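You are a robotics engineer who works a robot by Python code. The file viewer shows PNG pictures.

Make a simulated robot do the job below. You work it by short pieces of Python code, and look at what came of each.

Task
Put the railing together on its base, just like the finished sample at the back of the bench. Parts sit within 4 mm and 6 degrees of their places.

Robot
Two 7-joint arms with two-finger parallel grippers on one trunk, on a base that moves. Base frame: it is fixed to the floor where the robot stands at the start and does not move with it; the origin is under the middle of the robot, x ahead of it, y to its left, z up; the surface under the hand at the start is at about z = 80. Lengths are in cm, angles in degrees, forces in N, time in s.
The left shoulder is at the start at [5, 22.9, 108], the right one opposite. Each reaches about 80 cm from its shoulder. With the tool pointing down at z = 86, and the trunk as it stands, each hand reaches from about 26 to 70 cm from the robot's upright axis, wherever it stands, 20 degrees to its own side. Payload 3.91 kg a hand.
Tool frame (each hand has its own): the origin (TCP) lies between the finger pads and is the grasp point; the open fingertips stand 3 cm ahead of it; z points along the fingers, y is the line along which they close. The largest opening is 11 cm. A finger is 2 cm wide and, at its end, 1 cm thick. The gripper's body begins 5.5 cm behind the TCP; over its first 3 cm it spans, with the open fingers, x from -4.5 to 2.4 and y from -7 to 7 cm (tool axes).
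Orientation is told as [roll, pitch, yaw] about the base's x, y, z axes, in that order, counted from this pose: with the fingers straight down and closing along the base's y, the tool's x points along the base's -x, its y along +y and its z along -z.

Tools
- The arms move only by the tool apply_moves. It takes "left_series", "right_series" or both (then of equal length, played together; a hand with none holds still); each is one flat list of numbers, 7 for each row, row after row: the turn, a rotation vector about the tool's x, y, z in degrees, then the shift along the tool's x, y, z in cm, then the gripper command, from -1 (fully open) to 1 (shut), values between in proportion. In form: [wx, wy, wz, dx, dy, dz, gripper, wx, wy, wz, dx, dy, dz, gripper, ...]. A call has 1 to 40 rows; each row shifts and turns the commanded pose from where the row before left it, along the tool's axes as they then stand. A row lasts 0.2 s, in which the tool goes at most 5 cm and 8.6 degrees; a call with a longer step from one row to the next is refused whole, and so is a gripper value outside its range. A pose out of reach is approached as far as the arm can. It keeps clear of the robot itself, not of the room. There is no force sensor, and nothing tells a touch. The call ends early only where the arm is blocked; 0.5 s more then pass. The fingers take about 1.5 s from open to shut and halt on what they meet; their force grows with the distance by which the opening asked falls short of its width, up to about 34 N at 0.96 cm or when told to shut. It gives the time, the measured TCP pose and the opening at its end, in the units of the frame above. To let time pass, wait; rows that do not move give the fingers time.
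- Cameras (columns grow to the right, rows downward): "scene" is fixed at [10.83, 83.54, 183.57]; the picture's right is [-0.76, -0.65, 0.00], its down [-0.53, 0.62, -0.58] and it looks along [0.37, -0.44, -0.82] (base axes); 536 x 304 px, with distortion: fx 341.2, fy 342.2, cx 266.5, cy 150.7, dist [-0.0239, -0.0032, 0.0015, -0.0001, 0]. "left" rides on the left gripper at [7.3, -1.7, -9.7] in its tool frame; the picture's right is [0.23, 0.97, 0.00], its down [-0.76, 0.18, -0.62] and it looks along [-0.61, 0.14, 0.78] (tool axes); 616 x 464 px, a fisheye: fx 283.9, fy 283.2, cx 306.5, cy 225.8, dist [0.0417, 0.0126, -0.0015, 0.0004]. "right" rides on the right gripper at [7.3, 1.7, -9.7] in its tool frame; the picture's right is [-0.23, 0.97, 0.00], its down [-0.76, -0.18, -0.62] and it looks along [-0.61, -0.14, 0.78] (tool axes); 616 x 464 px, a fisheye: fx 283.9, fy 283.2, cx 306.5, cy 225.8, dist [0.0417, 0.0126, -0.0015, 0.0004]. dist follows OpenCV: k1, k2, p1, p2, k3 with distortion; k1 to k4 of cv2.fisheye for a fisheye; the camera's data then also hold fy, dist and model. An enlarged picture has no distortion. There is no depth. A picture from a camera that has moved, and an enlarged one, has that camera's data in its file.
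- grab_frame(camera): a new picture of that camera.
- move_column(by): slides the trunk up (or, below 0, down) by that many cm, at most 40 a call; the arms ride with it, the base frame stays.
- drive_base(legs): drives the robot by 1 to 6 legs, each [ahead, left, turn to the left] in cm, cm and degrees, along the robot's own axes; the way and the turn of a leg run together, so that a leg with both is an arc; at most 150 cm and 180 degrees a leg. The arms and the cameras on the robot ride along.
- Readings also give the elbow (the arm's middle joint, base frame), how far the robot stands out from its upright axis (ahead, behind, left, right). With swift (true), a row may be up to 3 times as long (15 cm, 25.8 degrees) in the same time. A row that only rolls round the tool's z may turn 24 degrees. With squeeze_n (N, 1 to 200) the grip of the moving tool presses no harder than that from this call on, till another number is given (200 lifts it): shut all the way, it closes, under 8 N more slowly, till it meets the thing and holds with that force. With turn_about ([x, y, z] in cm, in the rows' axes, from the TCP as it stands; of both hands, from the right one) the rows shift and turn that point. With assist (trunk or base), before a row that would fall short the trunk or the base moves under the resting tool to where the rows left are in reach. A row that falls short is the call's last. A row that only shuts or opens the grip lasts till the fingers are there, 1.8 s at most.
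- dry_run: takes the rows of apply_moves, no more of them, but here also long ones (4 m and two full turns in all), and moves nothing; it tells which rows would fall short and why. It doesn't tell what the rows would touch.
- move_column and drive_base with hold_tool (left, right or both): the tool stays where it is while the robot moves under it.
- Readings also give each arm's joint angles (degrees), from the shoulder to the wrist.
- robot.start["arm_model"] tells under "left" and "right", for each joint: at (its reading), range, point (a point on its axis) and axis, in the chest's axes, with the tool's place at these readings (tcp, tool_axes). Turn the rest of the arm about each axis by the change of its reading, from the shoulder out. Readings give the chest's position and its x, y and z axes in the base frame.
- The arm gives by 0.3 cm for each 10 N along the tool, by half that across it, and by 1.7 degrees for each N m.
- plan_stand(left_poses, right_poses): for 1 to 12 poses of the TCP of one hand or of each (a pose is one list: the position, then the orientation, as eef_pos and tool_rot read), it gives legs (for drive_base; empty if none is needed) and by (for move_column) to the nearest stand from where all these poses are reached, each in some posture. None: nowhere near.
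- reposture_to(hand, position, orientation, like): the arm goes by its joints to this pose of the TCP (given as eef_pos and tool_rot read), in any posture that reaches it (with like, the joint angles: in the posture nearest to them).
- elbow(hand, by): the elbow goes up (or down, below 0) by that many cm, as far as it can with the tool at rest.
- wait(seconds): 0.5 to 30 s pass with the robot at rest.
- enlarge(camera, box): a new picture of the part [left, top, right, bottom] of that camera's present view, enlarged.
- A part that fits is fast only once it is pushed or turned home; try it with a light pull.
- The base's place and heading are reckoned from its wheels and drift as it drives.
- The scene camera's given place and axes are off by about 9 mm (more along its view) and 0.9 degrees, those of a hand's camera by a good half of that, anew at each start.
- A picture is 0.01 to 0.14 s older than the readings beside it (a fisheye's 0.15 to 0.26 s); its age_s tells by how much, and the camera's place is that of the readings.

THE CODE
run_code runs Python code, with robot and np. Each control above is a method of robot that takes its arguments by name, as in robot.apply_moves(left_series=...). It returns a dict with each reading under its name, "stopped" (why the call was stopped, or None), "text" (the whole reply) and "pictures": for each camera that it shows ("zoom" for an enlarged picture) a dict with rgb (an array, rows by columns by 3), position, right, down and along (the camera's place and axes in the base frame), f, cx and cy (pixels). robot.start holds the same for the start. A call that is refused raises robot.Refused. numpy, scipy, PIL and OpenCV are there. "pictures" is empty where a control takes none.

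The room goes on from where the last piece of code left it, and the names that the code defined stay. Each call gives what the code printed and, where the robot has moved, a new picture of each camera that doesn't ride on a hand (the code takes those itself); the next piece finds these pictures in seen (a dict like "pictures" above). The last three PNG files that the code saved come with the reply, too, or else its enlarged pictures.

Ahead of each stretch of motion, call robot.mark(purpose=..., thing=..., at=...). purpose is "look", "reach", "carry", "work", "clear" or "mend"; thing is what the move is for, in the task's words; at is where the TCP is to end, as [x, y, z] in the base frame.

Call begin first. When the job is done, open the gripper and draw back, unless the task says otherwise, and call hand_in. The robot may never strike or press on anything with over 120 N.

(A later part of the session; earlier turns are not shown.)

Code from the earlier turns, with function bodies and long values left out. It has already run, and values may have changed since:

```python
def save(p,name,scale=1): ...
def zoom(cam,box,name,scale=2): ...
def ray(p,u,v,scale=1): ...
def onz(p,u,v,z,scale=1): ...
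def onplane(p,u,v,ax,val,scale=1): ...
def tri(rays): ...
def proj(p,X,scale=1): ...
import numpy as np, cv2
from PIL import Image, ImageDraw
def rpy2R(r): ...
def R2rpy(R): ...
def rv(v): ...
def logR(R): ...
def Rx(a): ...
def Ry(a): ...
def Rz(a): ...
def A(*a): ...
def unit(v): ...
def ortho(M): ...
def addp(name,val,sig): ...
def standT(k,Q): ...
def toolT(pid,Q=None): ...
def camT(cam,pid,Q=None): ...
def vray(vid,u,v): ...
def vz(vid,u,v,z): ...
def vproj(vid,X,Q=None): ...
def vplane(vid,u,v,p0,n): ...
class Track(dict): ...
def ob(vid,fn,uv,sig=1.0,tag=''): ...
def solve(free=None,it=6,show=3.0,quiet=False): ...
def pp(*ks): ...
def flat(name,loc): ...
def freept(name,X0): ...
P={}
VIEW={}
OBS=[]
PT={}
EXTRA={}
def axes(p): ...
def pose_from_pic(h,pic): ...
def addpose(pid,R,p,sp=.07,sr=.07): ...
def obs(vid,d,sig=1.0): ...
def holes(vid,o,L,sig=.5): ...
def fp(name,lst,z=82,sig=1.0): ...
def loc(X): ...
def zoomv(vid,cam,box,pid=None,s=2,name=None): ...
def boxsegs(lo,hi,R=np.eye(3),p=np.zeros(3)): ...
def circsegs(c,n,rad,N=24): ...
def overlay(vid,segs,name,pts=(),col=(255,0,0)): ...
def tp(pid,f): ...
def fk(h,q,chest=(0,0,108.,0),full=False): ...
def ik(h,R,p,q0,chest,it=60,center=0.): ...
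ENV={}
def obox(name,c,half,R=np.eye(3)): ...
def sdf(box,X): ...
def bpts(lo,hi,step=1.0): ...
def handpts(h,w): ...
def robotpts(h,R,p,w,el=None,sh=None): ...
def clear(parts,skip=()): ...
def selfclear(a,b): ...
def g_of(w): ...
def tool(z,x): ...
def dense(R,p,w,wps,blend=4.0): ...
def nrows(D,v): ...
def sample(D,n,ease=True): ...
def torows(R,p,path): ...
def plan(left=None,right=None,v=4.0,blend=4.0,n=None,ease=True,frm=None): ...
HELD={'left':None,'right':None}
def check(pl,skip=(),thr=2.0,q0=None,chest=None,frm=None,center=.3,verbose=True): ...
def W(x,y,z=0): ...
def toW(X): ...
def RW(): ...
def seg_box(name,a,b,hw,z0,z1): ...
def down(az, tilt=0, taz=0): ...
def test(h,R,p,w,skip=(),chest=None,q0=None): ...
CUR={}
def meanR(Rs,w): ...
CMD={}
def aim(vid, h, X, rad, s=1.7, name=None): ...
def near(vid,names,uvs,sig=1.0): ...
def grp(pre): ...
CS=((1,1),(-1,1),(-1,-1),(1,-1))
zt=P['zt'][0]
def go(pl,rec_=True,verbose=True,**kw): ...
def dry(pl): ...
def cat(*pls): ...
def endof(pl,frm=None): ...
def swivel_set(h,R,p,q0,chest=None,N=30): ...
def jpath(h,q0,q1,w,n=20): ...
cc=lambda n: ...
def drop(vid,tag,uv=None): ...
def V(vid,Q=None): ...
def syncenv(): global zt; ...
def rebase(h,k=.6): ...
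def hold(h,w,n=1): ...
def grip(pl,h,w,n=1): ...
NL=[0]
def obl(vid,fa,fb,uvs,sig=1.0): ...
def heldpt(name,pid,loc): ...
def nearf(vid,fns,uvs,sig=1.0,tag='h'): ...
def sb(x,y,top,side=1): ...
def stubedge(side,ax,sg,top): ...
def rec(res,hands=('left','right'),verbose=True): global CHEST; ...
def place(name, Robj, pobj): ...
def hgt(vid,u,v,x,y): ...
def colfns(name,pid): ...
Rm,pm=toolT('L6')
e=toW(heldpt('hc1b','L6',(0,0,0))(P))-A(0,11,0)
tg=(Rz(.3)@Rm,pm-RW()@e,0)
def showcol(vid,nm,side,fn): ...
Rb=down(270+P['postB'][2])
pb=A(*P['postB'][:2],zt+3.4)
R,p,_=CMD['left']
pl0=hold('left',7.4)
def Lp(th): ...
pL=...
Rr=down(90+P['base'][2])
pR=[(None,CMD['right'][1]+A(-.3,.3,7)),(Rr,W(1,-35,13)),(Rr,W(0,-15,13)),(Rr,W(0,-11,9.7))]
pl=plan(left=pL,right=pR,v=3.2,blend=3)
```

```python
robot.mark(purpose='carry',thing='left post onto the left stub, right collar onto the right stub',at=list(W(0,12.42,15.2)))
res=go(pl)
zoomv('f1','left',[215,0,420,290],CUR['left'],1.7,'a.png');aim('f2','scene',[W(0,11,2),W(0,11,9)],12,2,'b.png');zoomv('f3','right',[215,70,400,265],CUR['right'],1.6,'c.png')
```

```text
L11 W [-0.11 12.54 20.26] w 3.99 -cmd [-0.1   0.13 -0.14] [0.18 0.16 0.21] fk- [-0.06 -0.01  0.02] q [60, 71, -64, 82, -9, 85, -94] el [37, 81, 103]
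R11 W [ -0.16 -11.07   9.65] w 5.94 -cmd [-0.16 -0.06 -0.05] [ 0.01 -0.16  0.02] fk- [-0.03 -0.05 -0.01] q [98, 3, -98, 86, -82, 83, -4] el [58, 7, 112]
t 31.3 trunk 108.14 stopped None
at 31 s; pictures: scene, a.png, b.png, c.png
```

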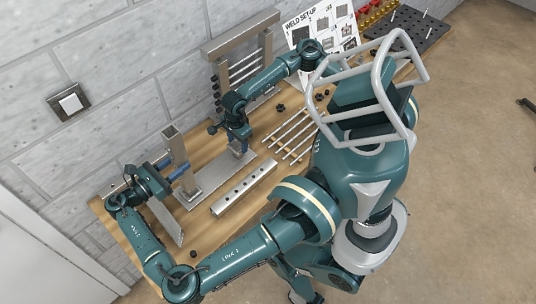

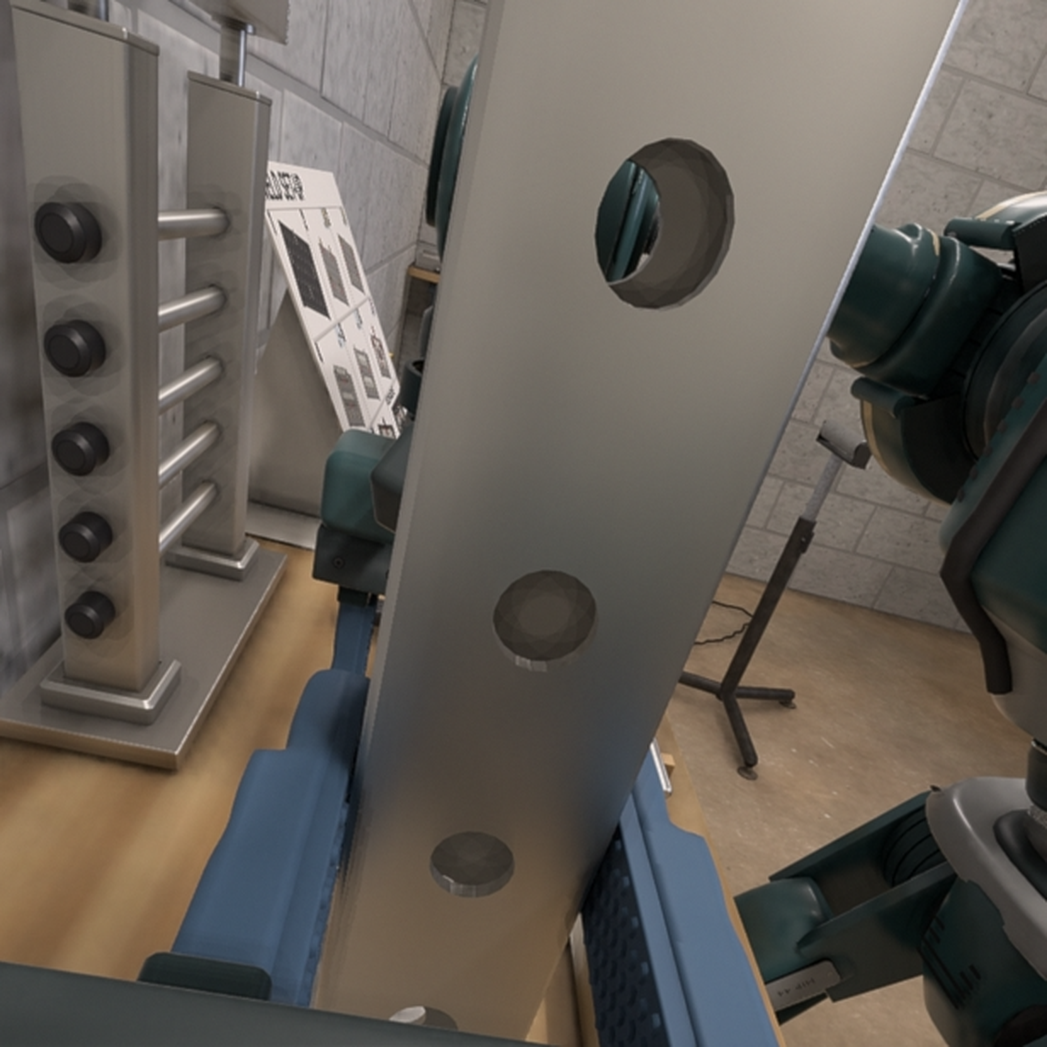

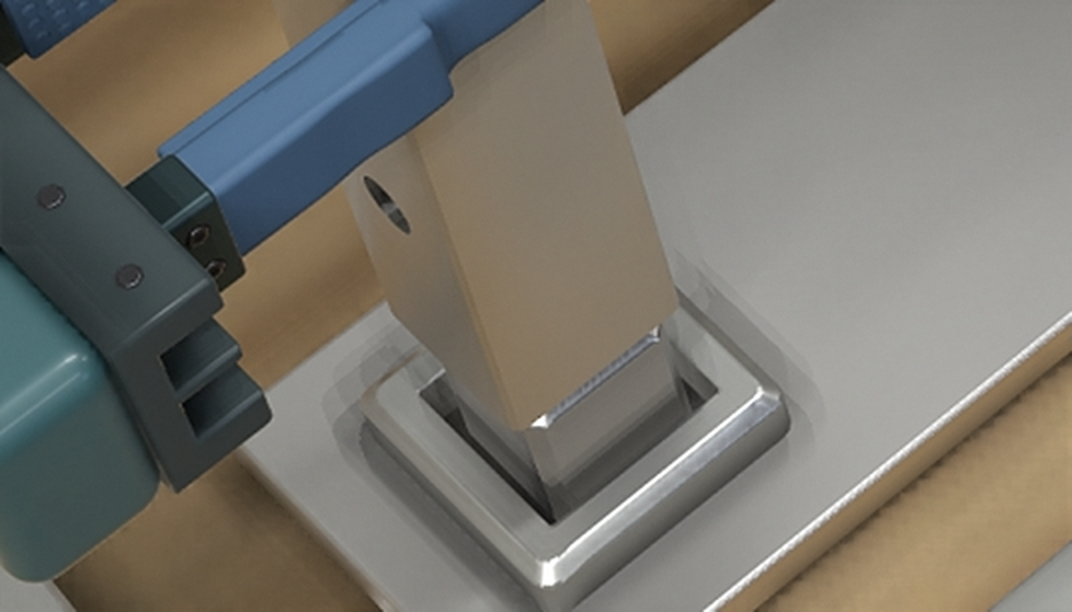

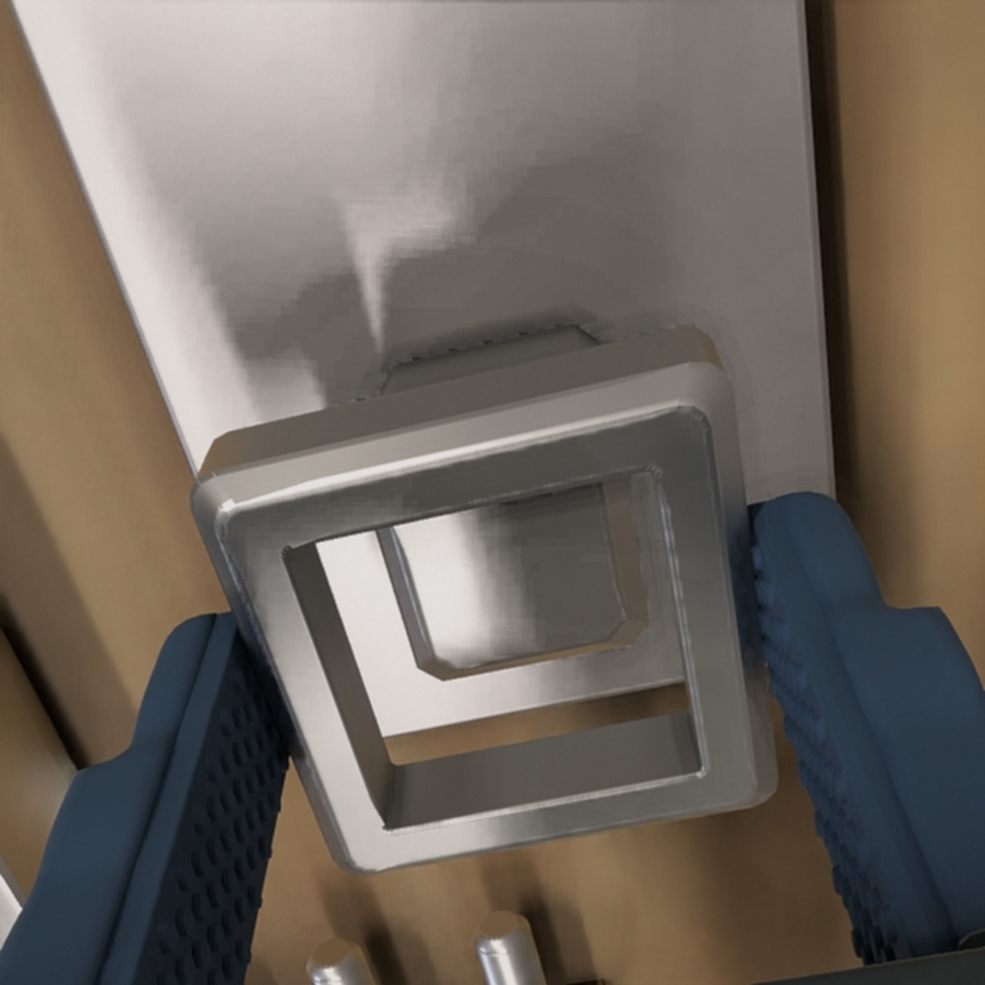

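```python
addp('dcorn',[3.9,1.95,.08],A(.1,.1,.1))
for sx,nx in((1,'b'),(-1,'f')):
  for sy,ny in((1,'l'),(-1,'r')):
    for o,k in(('postA','dpost'),('postB','dpost'),('rail','drail')):
        PT[o+'_'+nx+ny+'T']=flat(o,lambda Q,sx=sx,sy=sy,k=k:(sx*Q['dpost'][1],sy*Q[k][0],Q['dcorn'][0]))
        PT[o+'_'+nx+ny+'B']=flat(o,lambda Q,sx=sx,sy=sy,k=k:(sx*Q['dcorn'][1],sy*Q[k][0],Q['dcorn'][2]))
for i in range(5):
    for j,o in enumerate(('postA','postB')): PT[o+'_h%d'%i]=flat(o,lambda Q,i=i:(0,(2-i)*4.,4.))
for i,sy in enumerate((1,-1)): PT['rail_h%d'%i]=flat('rail',lambda Q,sy=sy:(0,sy*11.,4.))
OBS[:]=[(o[0],PT[o[4]] if o[4] in PT else o[1],*o[2:]) for o in OBS]
from scipy.ndimage import map_coordinates,gaussian_filter
def edges(vid,X,T,rng=6,pol=0):
    # X points on a model curve, T tangents; returns picked pixels (display scale) of strongest edge
    v=VIEW[vid];q=V(vid);g=gaussian_filter(v['pic']['rgb'].astype(float),(1,1,0));a=proj(q,X);b=proj(q,X+.01*T);t=b-a;t/=np.linalg.norm(t,axis=1)[:,None];n=np.c_[-t[:,1],t[:,0]]
    s_=np.arange(-rng,rng+.01,.25);out=[]
    for p0,n0,t0 in zip(a,n,t):
        if not(rng<p0[0]<g.shape[1]-rng and rng<p0[1]<g.shape[0]-rng): continue
        pts=p0+s_[:,None,None]*n0+np.arange(-2,3)[None,:,None]*t0
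        pr=np.stack([map_coordinates(g[...,c],[pts[...,1],pts[...,0]],order=1).mean(1) for c in range(3)],1)
        gr=np.gradient(pr,.25,axis=0);m=np.linalg.norm(gr,axis=1)*(1 if pol==0 else (pol*gr.sum(1)>0));i=m.argmax()
        if m[i]>2.5 and 0<i<len(s_)-1: out.append((p0+s_[i]*n0+.5)*v['s']-.5)
    return np.array(out)
def obc(vid,cf,nf,rad,uvs,sig=1.5):
    uvs=np.array(uvs,float)
    def f(Q):
        q=V(vid,Q);c=cf(Q);n=unit(nf(Q)-c);o=q['position'];D=np.array([ray(q,u,v,VIEW[vid]['s'])[1] for u,v in uvs]);X=o+D*(((c-o)@n)/(D@n))[:,None]
        return (np.linalg.norm(X-c,axis=1)-(rad(Q) if callable(rad) else rad))*q['f']/np.linalg.norm(c-o)/sig
    NL[0]+=1;EXTRA['C%d_%s'%(NL[0],vid)]=f
def rim(vid,cf,nf,rad,rng=5,N=16,sig=2.5):
    c=cf(P);n=unit(nf(P)-c);u=unit(np.cross(n,A(.3,.5,.8)));v=np.cross(n,u);t=np.linspace(0,2*np.pi,N,endpoint=False)[:,None];r_=rad(P) if callable(rad) else rad
    uv=edges(vid,c+r_*(u*np.cos(t)+v*np.sin(t)),-u*np.sin(t)+v*np.cos(t),rng);obc(vid,cf,nf,rad,uv,sig);return len(uv)
addp('rhole',.65,.05)
addp('hpB',[0,0,1.42,0,0,0],A(.3,.05,.15,.3,2,.3))
H_=lambda *l:heldpt('hpB','L11',l)
for x,uv in((8,(665,224)),(4,(545,620.5)),(0,(472,864))): ob('f1',H_(x,0,-2),uv,4,'h')
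ob('f2',H_(-8,0,-2),(387,204),1.,'h')
print(obl('f2',H_(-14,2,-2),H_(-14,2,2),[(530,425),(672,314)],1.2),obl('f2',H_(-14,-2,-2),H_(-14,2,-2),[(394,314),(508,426)],1.2))
addp('hc2b',[0,0.02,2.0,0,0,0],A(.1,.05,.1,1,1.5,.5));EXTRA['hc2same']=lambda Q:(Q['hc2'][:3]-Q['hc2b'][:3])/.03
nearf('f3',colfns('hc2b','R11'),[(284,548),(659,468),(704,776),(384,828)],2)
print(obl('f3','base_frT','base_flT',[(14,20),(195,470)],2),obl('f3','base_brT','base_blT',[(804,20),(832,480)],2),obl('f3','base_brT','base_frT',[(385,737),(683,682)],2))
print(obl('f3',*stubedge(-1,'y',1,0),[(398,363),(575,324)],2),obl('f3',*stubedge(-1,'x',-1,1),[(394,530),(432,650)],2),obl('f3',*stubedge(-1,'x',1,1),[(603,490),(625,620)],2),obl('f3',*stubedge(-1,'y',-1,1),[(456,668),(608,640)],2))
addp('colL',[0,11,0],A(.2,.2,1))
def colW(name): return [flat('base',lambda Q,sx=sx,sy=sy:(*(Q[name][:2]+Rz(Q[name][2])[:2,:2]@A(sx,sy)*Q['dcol'][0]),Q['dbase'][2]+Q['dcol'][1])) for sx,sy in CS]
nearf('f2',colW('colL'),[(553,525),(719,392),(421,394)],1.)
print(obl('f2','base_frT','base_flT',[(710,608),(1065,320)],1.5),obl('f2','base_brT','base_blT',[(630,112),(770,3)],1.5))
solve(it=10)
print([rim('f1',H_(x,0,-2),H_(x,0,-3),lambda Q:Q['rhole'][0]) for x in(8,4,0)])
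solve(it=10)
pp('cam_left','cam_right','zt','base','dbase','dstub','stubw','dcol','dcolc','dcorn','rhole','hpB','hc2b','colL','pose_L11','pose_R11')
print('post foot',toW(H_(-14,0,0)(P)),'top',toW(H_(14,0,0)(P)),'collar',toW(heldpt('hc2b','R11',(0,0,0))(P)))
```

```text
[3. 4.] [-2. -3.]
f3 3:2 0:1 1:3 2:6
[-7. -3.] [3. 1.] [-5. -7.]
[3. 5.] [-4. -2.] [-2. -3.] [4. 6.]
f2 1:4 2:3 0:6
[-0. -1.] [0. 2.]
rms 0.59 n 637 []
[16, 12, 16]
rms 0.58 n 681 []
cam_left [ 0.058 -0.059 -0.694  0.143  0.181 -0.068] +- [0.019 0.033 0.048 0.064 0.061 0.053]
cam_right [-0.296  0.245 -1.3    0.338  0.294 -0.192] +- [0.017 0.033 0.05  0.068 0.057 0.048]
zt [80.052] +- [0.05]
base [64.797 47.058 -4.293] +- [0.025 0.027 0.062]
dbase [15.913  4.922  1.315] +- [0.018 0.012 0.025]
dstub [10.991  5.379] +- [0.015 0.03 ]
stubw [1.632 1.353] +- [0.018 0.011]
dcol [2.06  1.451] +- [0.007 0.035]
dcolc [2.093] +- [0.01]
dcorn [3.908 1.909 0.217] +- [0.018 0.018 0.034]
rhole [0.642] +- [0.009]
hpB [ 0.007 -0.004  1.488  0.003 -0.103  0.001] +- [0.033 0.02  0.051 0.275 0.29  0.149]
hc2b [-0.004  0.017  2.02  -0.327  0.476  0.173] +- [0.037 0.019 0.057 0.747 0.841 0.332]
colL [-0.119 11.023  0.239] +- [0.037 0.03  0.45 ]
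pose_L11 [-0.024  0.    -0.015 -0.002  0.004  0.001] +- [0.039 0.042 0.043 0.05  0.05  0.05 ]
pose_R11 [ 0.018  0.03  -0.049  0.006 -0.    -0.002] +- [0.028 0.035 0.039 0.05  0.049 0.049]
post foot [-0.173 11.116  6.373] top [-0.088 10.983 34.372] collar [ -0.114 -11.049   7.709]
at 31 s; pictures: none, as the robot has not moved
```

```python
syncenv();ENV['base']=(W(0,0,.65),A(5,16,.65),RW());ENV['col1']=(W(0,11,2),A(3,3,.75),RW())
for n,y in(('stubL',11),('stubR',-11)): obox(n,W(0,y,3.3),(1.7,1.7,2.05),RW())
rebase('left',1);rebase('right',1)
RtL,ptL=place('hpB',Lp(90),W(-.06,11,14))
P['hc2b'][3:]*=.5
RtR,ptR=place('hc2b',down(90+P['base'][2]),W(0,-11,2.78))
pl=plan(left=[(RtL,ptL+A(0,0,5.9)),(RtL,ptL+A(0,0,3.15))],right=[(RtR,ptR+A(0,0,4.3)),(RtR,ptR)],v=1.0,blend=.2)
res=go(pl)
aim('g2','scene',[W(0,11,2),W(0,11,9)],12,2,'a.png');zoomv('g3','right',[215,70,400,265],CUR['right'],1.6)
showcol('g3','b.png',-1,colfns('hc2b',CUR['right']))
print('post foot',toW(heldpt('hpB',CUR['left'],(-14,0,0))(P)),'collar',toW(heldpt('hc2b',CUR['right'],(0,0,0))(P)))
```

```text
L12 W [ 0.11 12.45 17.29] w 3.99 -cmd [ 0.17 -0.05  0.15] [0.23 0.28 0.06] fk- [-0.08 -0.06  0.02] q [57, 69, -65, 80, -9, 86, -98] el [38, 81, 102]
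R12 W [  0.02 -11.     4.83] w 5.94 -cmd [ 0.03 -0.01  0.03] [-0.13  0.05 -0.19] fk- [-0.02 -0.02 -0.01] q [93, 2, -102, 85, -85, 79, -4] el [58, 7, 110]
t 33.0 trunk 108.15 stopped None
post foot [ 0.043 11.009  3.298] collar [  0.025 -11.016   2.81 ]
at 33 s; pictures: scene, a.png, b.png
```

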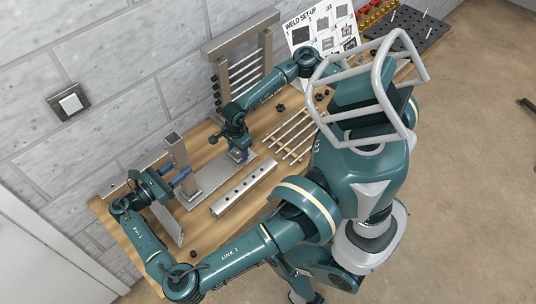

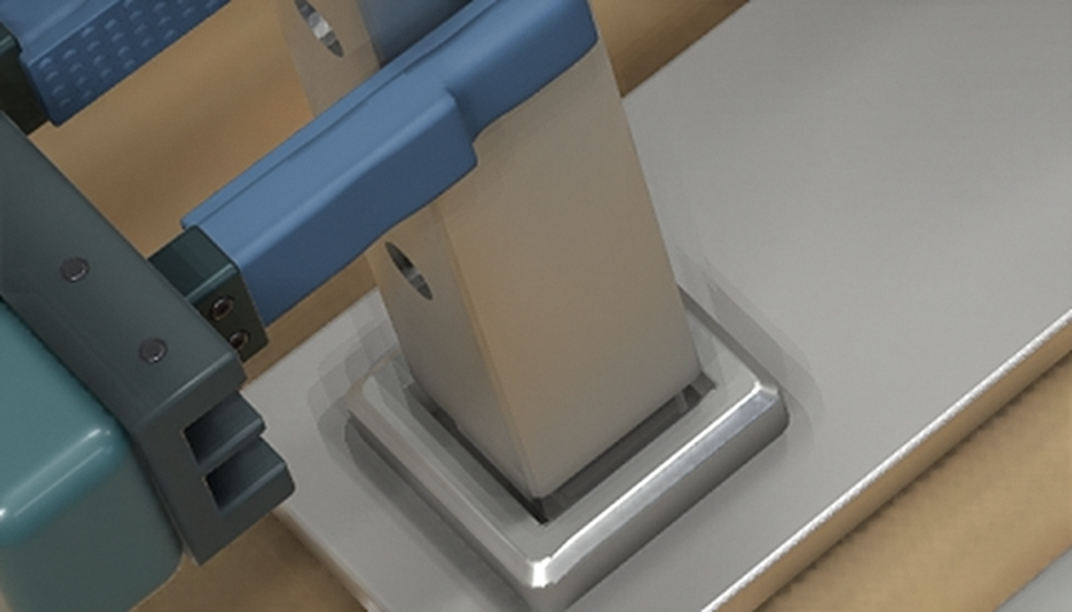

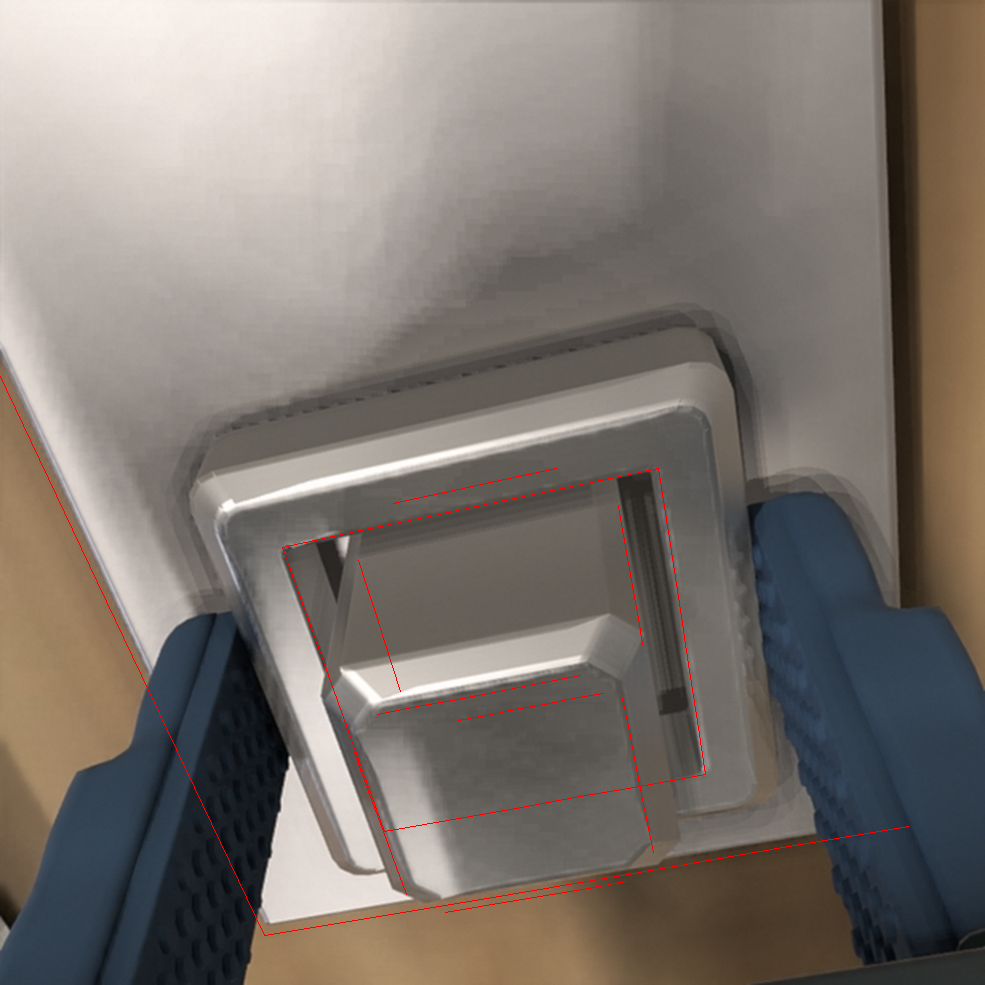

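```python
print(obl('g3',*stubedge(-1,'y',1,1),[(386,704),(583,668)],2),obl('g3',*stubedge(-1,'x',-1,1),[(359,735),(410,880)],3),obl('g3',*stubedge(-1,'x',1,1),[(621,697),(653,845)],2),obl('g3',*stubedge(-1,'y',-1,1),[(442,897),(630,866)],2))
print(obl('g3','base_frT','base_flT',[(4,350),(149,672)],2),obl('g3','base_brT','base_blT',[(878,20),(896,590)],2),obl('g3','base_brT','base_frT',[(272,922),(812,833)],2))
nearf('g3',colfns('hc2b','R12'),[(284,548),(659,468),(704,776)],2)
solve(it=10)
pp('cam_right','zt','base','dbase','dstub','dcol','hc2b','pose_R12')
print('collar',toW(heldpt('hc2b','R12',(0,0,0))(P)),logR(RW().T@toolT('R12')[0]@rv(P['hc2b'][3:])@down(90).T))
```

```text
[-9. -7.] [10.  9.] [-2.  1.] [-16. -15.]
[13.  8.] [-3. -4.] [12. 10.]
g3 3:2 0:0 1:2
rms 0.59 n 701 []
cam_right [-0.293  0.251 -1.308  0.324  0.286 -0.204] +- [0.017 0.033 0.05  0.066 0.057 0.048]
zt [80.026] +- [0.049]
base [64.804 47.062 -4.294] +- [0.023 0.024 0.061]
dbase [15.919  4.919  1.3  ] +- [0.018 0.012 0.024]
dstub [10.994  5.378] +- [0.015 0.029]
dcol [2.061 1.463] +- [0.007 0.035]
hc2b [-0.018  0.015  2.023 -0.246  0.311  0.184] +- [0.035 0.017 0.057 0.682 0.712 0.29 ]
pose_R12 [-0.018 -0.026  0.115 -0.006  0.01   0.009] +- [0.025 0.034 0.035 0.049 0.049 0.049]
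collar [  0.    -11.063   2.947] [-0.068 -0.036 -0.282]
at 33 s; pictures: none, as the robot has not moved
```

```python
syncenv()
RtL2=CMD['left'][0];pL=CMD['left'][1]+A(.05,0,0)
Rr_,pr_,_=CMD['right']
pl=plan(left=[(RtL2,pL+A(0,0,-2.15))],right=[(Rz(.25)@Rr_,pr_+RW()@A(0,.05,-.15))],v=.55,blend=.1,ease=False)
robot.mark(purpose='work',thing='left post pushed home',at=list(pL+A(0,0,-2.15)))
res=go(pl)
aim('g4','scene',[W(0,11,2),W(0,11,9)],12,2,'a.png');zoomv('g5','right',[215,70,400,265],CUR['right'],1.6)
showcol('g5','b.png',-1,colfns('hc2b',CUR['right']))
print('post foot',toW(heldpt('hpB',CUR['left'],(-14,0,0))(P)),'collar',toW(heldpt('hc2b',CUR['right'],(0,0,0))(P)))
```

```text
L13 W [ 0.05 12.49 16.79] w 3.99 -cmd [0.07 0.   1.78] [-1.28 -0.15  0.04] fk- [0.09 0.02 0.01] q [56, 68, -65, 78, -8, 87, -100] el [38, 81, 101]
R13 W [  0.06 -10.96   4.87] w 5.94 -cmd [ 0.08 -0.02  0.2 ] [ 0.02  0.03 -0.26] fk- [ 0.04  0.06 -0.04] q [93, 2, -102, 84, -85, 79, -4] el [58, 7, 109]
t 35.2 trunk 108.25 stopped None
post foot [ 0.115 10.709  2.834] collar [  0.069 -10.984   2.848]
at 35 s; pictures: scene, a.png, b.png
```

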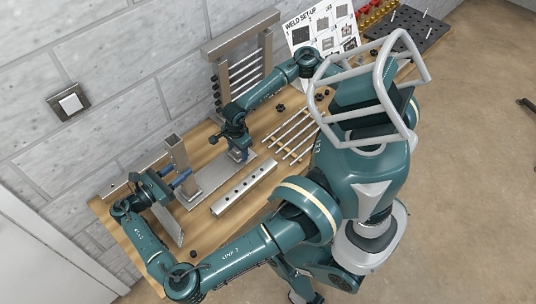

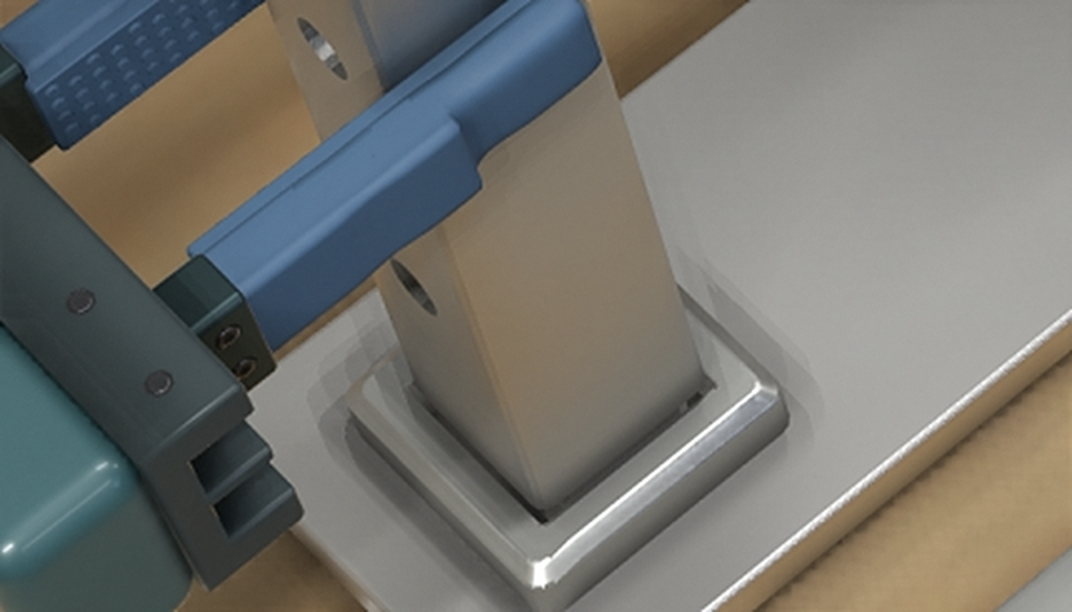

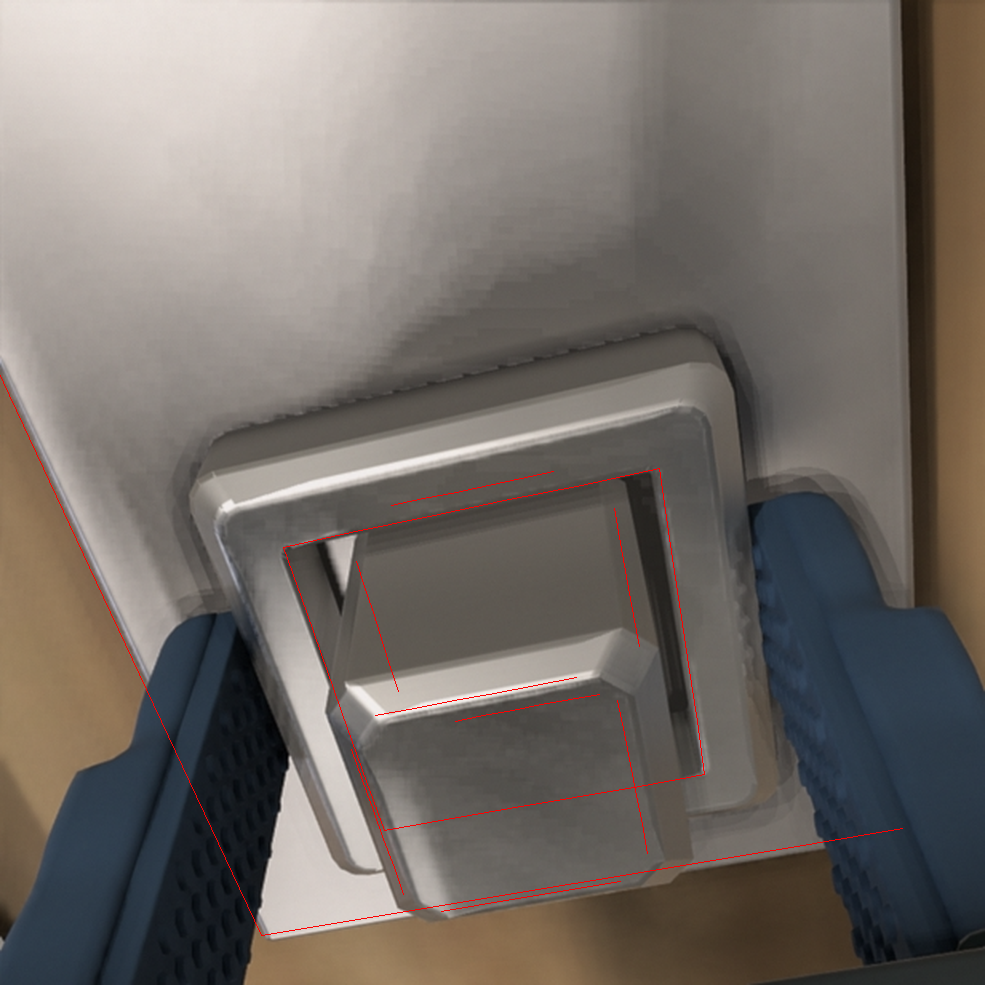

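```python
p_=aim('g6','scene',[W(0,11,3)],9,2.4)
im=Image.fromarray(p_['rgb']).resize((int(536*2.4),int(306*2.4)),Image.BICUBIC);a=np.array(im).astype(float);Image.fromarray(np.clip((a-40)*1.6,0,255).astype(np.uint8)).save('a.png')
R,p,w=CMD['left']
robot.mark(purpose='mend',thing='left post caught on the collar rim',at=list(p+A(0,0,1.9)))
res=go(plan(left=[(R,p+A(0,0,1.85))],n=2,ease=False))
zoomv('g7','right',[215,70,400,265],CUR['right'],1.6)
showcol('g7','b.png',-1,colfns('hc2b',CUR['right']))
print('post foot',toW(heldpt('hpB',CUR['left'],(-14,0,0))(P)),'collar',toW(heldpt('hc2b',CUR['right'],(0,0,0))(P)))
p_=aim('g8','scene',[W(0,11,3)],9,2.4)
im=Image.fromarray(p_['rgb']).resize((int(536*2.4),int(306*2.4)),Image.BICUBIC);a=np.array(im).astype(float);Image.fromarray(np.clip((a-40)*1.6,0,255).astype(np.uint8)).save('c.png')
```

```text
L14 W [ 0.17 12.28 16.92] w 3.99 -cmd [ 0.18 -0.22  0.05] [-0.01  0.44  0.08] fk- [-0.01  0.01  0.02] q [56, 69, -64, 79, -10, 86, -98] el [38, 81, 102]
R14 W [  0.12 -10.85   4.84] w 5.94 -cmd [0.14 0.08 0.17] [ 0.07 -0.   -0.21] fk- [-0.01 -0.05 -0.02] q [93, 2, -102, 84, -85, 79, -4] el [58, 8, 109]
t 35.8 trunk 108.06 stopped None
post foot [ 0.07  10.796  2.922] collar [  0.124 -10.874   2.818]
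at 36 s; pictures: scene, a.png, b.png, c.png
```

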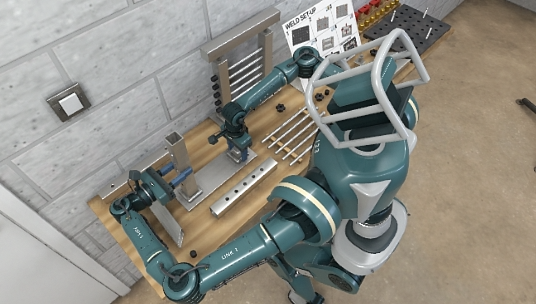

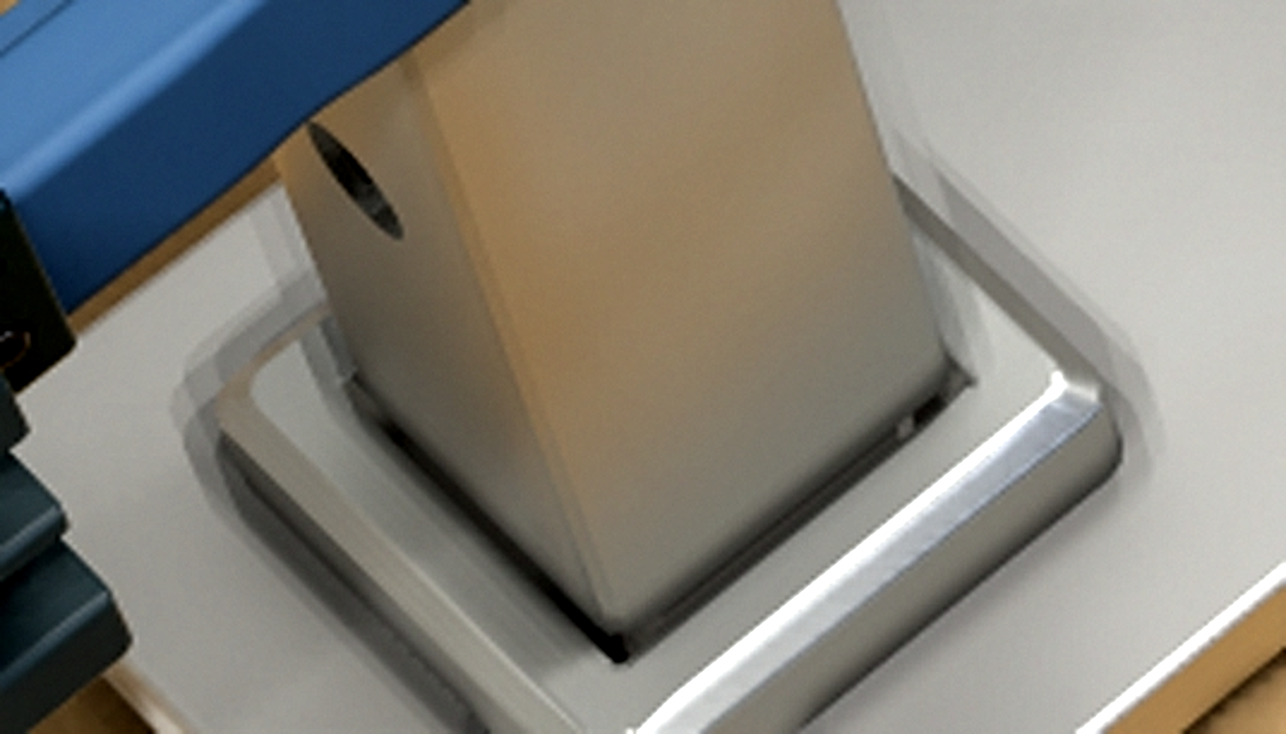

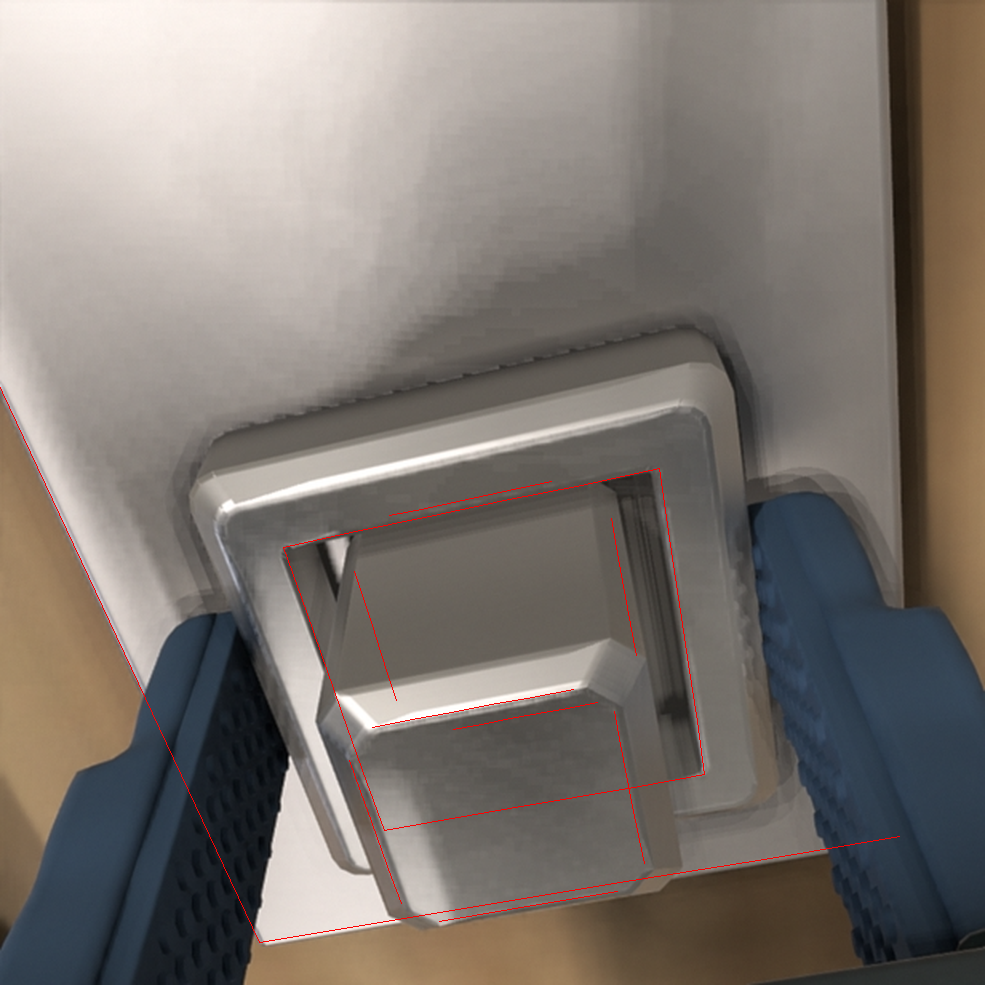

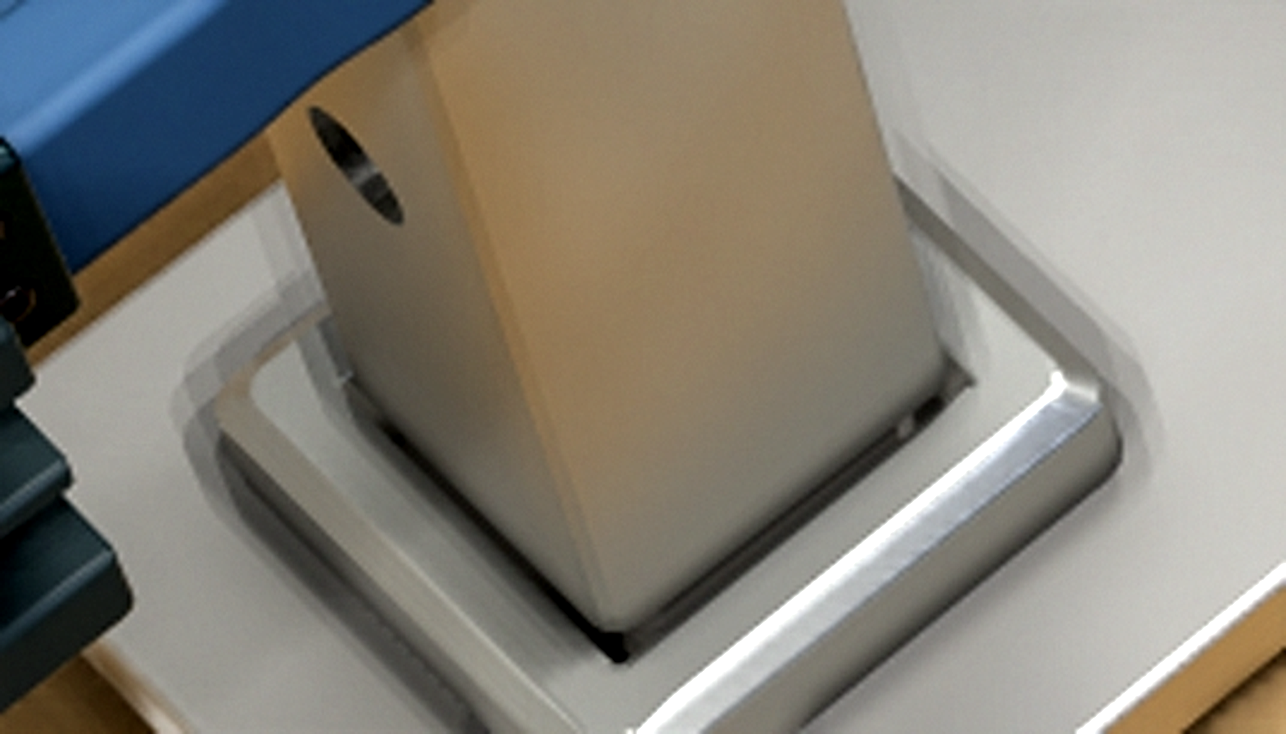

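```python
def fitpost(name,vid,pid,init,xs=(8,4,0)):
    addp(name,init,A(.5,.05,.2,.3,3,.3));Hh=lambda *l:heldpt(name,pid,l)
    for rng in(14,5):
        keys=set(EXTRA)
        for x in xs: rim(vid,Hh(x,0,-2),Hh(x,0,-3),lambda Q:Q['rhole'][0],rng)
        solve(free=[name],quiet=True)
        if rng>5:
            for k in set(EXTRA)-keys: del EXTRA[k]
    overlay(vid,[s_ for x in xs for s_ in circsegs(Hh(x,0,-2)(P),Hh(x,0,-3)(P)-Hh(x,0,-2)(P),P['rhole'][0])],'c.png')
    pp(name);print('foot',toW(Hh(-14,0,0)(P)),'top',toW(Hh(14,0,0)(P)))
zoomv('h1','left',[215,0,420,290],CUR['left'],1.)
fitpost('hpB2','h1',CUR['left'],P['hpB'])
print(obl('g7',*stubedge(-1,'y',1,1),[(380,728),(578,692)],2),obl('g7',*stubedge(-1,'x',-1,1),[(356,762),(405,903)],3),obl('g7',*stubedge(-1,'x',1,1),[(618,720),(650,868)],2),obl('g7',*stubedge(-1,'y',-1,1),[(440,923),(630,893)],2))
print(obl('g7','base_frT','base_flT',[(3,388),(143,690)],2),obl('g7','base_brT','base_blT',[(884,20),(901,590)],2),obl('g7','base_brT','base_frT',[(268,942),(826,855)],2))
solve(it=5);pp('pose_R14')
print('collar',toW(heldpt('hc2b','R14',(0,0,0))(P)),logR(RW().T@toolT('R14')[0]@rv(P['hc2b'][3:])@down(90).T))
```

```text
hpB2 [ 0.001  0.006  1.619  0.011 -0.969 -0.149] +- [0.029 0.02  0.036 0.294 0.674 0.186]
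foot [ 0.025 10.864  2.923] top [ 0.311 10.462 30.919]
[2. 3.] [6. 4.] [2. 5.] [2. 3.]
[2. 1.] [10.  9.] [-1. -6.]
rms 0.61 n 763 []
pose_R14 [-0.046  0.007 -0.037  0.004  0.015  0.01 ] +- [0.023 0.032 0.034 0.049 0.049 0.049]
collar [  0.067 -10.868   2.777] [ 0.155 -0.06  -0.039]
at 36 s; pictures: c.png
```

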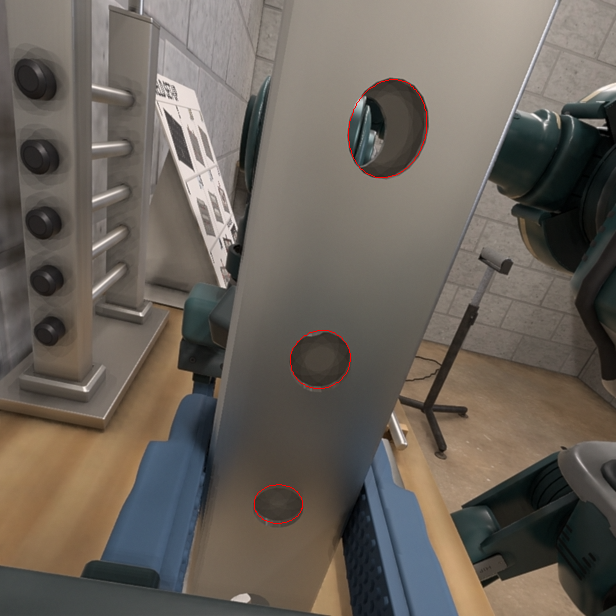

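```python
syncenv()
P['hpB2'][5]*=.5
RtL,ptL=place('hpB2',Lp(90),W(-.11,11.02,14+3.05))
print(toW(ptL),toW(CMD['left'][1]))
Rm,pm=toolT('R14');eR=toW(heldpt('hc2b','R14',(0,0,0))(P))-A(0,-11,0);eR[2]=-.02
pR_=pm-RW()@eR
pl={'left':[(RtL,ptL,0)]*3,'right':[(Rm,pR_+A(0,0,.06),0),(Rm,pR_,0),(Rm,pR_,0)]}
res=go(pl)
def sc_zoom(vid,X,rad,name,s=2.):
    p_=aim(vid,'scene',X,rad,s)
    im=Image.fromarray(p_['rgb']).resize((int(536*s),int(306*s)),Image.BICUBIC);a=np.array(im).astype(float);Image.fromarray(np.clip((a-30)*1.45,0,255).astype(np.uint8)).save(name)
sc_zoom('h2',[W(0,11,3)],9,'a.png',2.4)
zoomv('h3','right',[215,70,400,265],CUR['right'],1.6)
showcol('h3','b.png',-1,colfns('hc2b',CUR['right']))
print('post foot',toW(heldpt('hpB2',CUR['left'],(-14,0,0))(P)),'collar',toW(heldpt('hc2b',CUR['right'],(0,0,0))(P)))
```

```text
[-0.105 12.63  17.018] [-0.032 12.488 16.858]
L15 W [-0.06 12.45 17.08] w 3.99 -cmd [ 0.03 -0.18  0.06] [ 0.07 -0.06  0.01] fk- [ 0.03 -0.04  0.04] q [56, 69, -64, 80, -9, 86, -99] el [37, 81, 101]
R15 W [  0.05 -10.93   4.9 ] w 5.94 -cmd [0.06 0.04 0.08] [-0.25  0.05 -0.13] fk- [-0.01 -0.05  0.  ] q [94, 2, -102, 84, -85, 79, -4] el [58, 8, 109]
t 37.5 trunk 108.08 stopped None
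post foot [-0.05  10.858  3.113] collar [  0.057 -10.964   2.88 ]
at 37 s; pictures: scene, a.png, b.png
```

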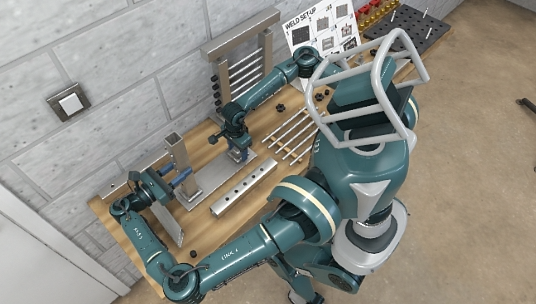

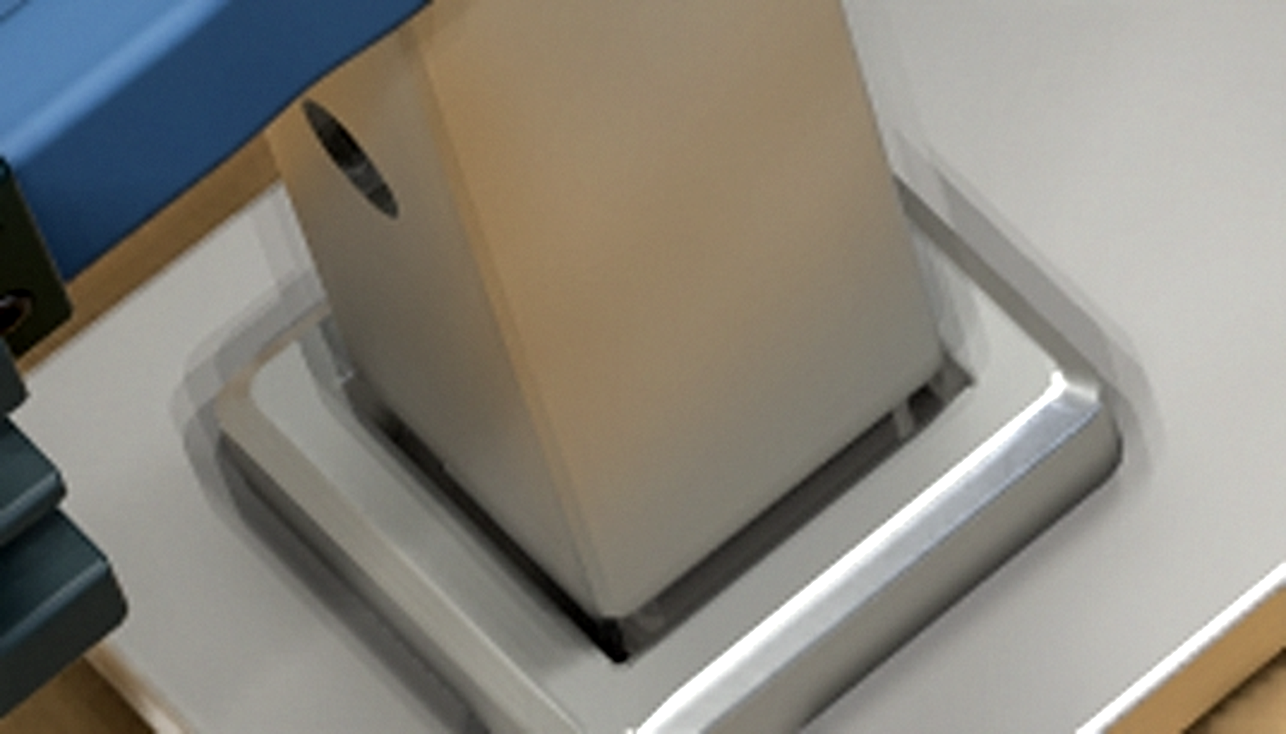

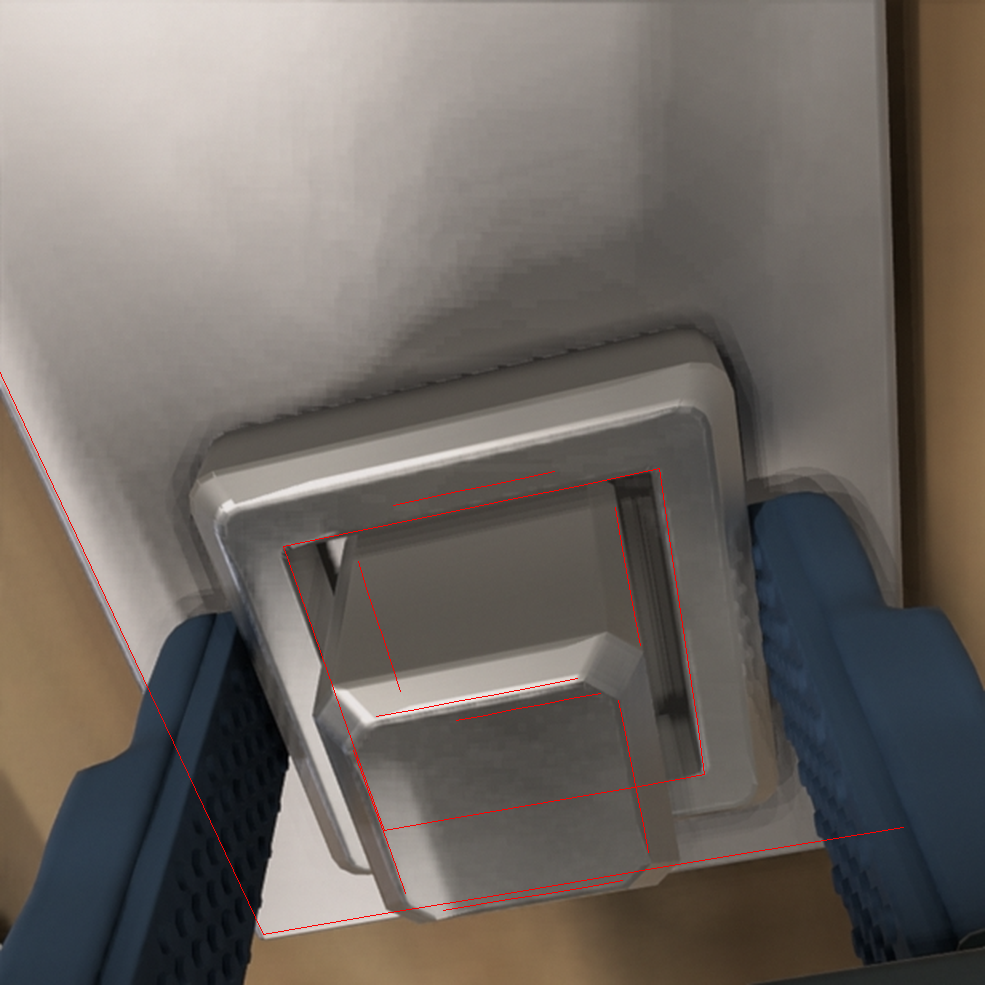

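```python
zc=P['dbase'][2]+P['dcol'][1];print(zc)
f=lambda vid,L,z:np.round([toW(vz(vid,u,v,zt+z))[:2] for u,v in L],2).tolist()
print('collar inner front',f('h2',[(640,654),(965,390)],zc),'left',f('h2',[(400,446),(612,657)],zc),'corners',f('h2',[(975,381),(343,381),(624,666)],zc))
print('foot front now',f('h2',[(630,610),(930,372)],3.08),'left',f('h2',[(445,468),(590,610)],3.08))
print('foot front in contact',f('g6',[(630,622),(935,378)],zc),'left',f('g6',[(400,424),(590,617)],zc))
print('hole',toW(vplane('h2',351,159,W(0,13,0),RW()[:,1])),toW(vplane('h2',351,159,W(0,12.86,0),RW()[:,1])))
print(obl('h3',*stubedge(-1,'y',1,1),[(378,723),(575,686)],2),obl('h3',*stubedge(-1,'x',-1,1),[(354,755),(402,897)],3),obl('h3',*stubedge(-1,'x',1,1),[(617,715),(649,862)],2),obl('h3',*stubedge(-1,'y',-1,1),[(438,917),(628,886)],2))
print(obl('h3','base_frT','base_flT',[(3,388),(143,690)],2),obl('h3','base_brT','base_blT',[(883,20),(901,590)],2),obl('h3','base_brT','base_frT',[(266,938),(824,847)],2))
solve(it=5);pp('pose_R15')
print('collar',toW(heldpt('hc2b','R15',(0,0,0))(P)),logR(RW().T@toolT('R15')[0]@rv(P['hc2b'][3:])@down(90).T))
```

```text
2.76590247793406
collar inner front [[-2.22, 12.88], [-2.17, 9.1]] left [[1.02, 13.1], [-2.06, 13.07]] corners [[-2.17, 8.98], [1.93, 13.05], [-2.21, 13.05]]
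foot front now [[-1.97, 12.73], [-1.97, 9.29]] left [[0.37, 13.01], [-1.72, 12.98]]
foot front in contact [[-1.9, 12.74], [-1.88, 9.22]] left [[1.2, 12.96], [-1.6, 12.96]]
hole [-0.176 13.     9.326] [ 0.21  12.86   8.682]
[6. 7.] [-1. -5.] [-4. -1.] [5. 6.]
[-3. -5.] [4. 4.] [-4. -6.]
rms 0.61 n 777 []
pose_R15 [ 0.007  0.02  -0.058  0.002  0.009  0.006] +- [0.022 0.031 0.033 0.049 0.049 0.049]
collar [  0.064 -10.937   2.816] [-0.089 -0.016 -0.155]
at 37 s; pictures: none, as the robot has not moved
```

```python
R,p,w=CMD['left'];R2=rv(RW()[:,1]*.45)@R;p2=p+RW()@A(-.13,.03,0)
Rr_,pr_,_=CMD['right'];pr2=pr_+RW()@A(-.09,-.08,0)
pl={'left':[(R2,p2,0),(R2,p2,0),(R2,p2+A(0,0,-.25),0),(R2,p2+A(0,0,-.5),0),(R2,p2+A(0,0,-.8),0)],'right':[(Rr_,pr2+A(0,0,.08),0)]*2+[(Rr_,pr2,0)]*3}
res=go(pl)
sc_zoom('h4',[W(0,11,3)],9,'a.png',1.8)
zoomv('h5','right',[215,70,400,265],CUR['right'],1.6)
showcol('h5','b.png',-1,colfns('hc2b',CUR['right']))
print('post foot',toW(heldpt('hpB2',CUR['left'],(-14,0,0))(P)),'collar',toW(heldpt('hc2b',CUR['right'],(0,0,0))(P)))
```

```text
L16 W [-0.02 12.44 16.37] w 3.99 -cmd [ 0.2  -0.24  0.16] [-0.19 -0.36  0.1 ] fk- [-0.04 -0.01  0.  ] q [58, 70, -68, 79, -8, 86, -100] el [38, 81, 101]
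R16 W [ -0.13 -11.     4.87] w 5.94 -cmd [-0.03  0.06  0.06] [-0.2  -0.1  -0.19] fk- [ 0.01 -0.04 -0.03] q [95, 2, -103, 85, -84, 78, -4] el [58, 7, 110]
t 38.9 trunk 107.61 stopped None
post foot [-0.062 10.788  2.408] collar [ -0.119 -11.025   2.848]
at 39 s; pictures: scene, a.png, b.png
```

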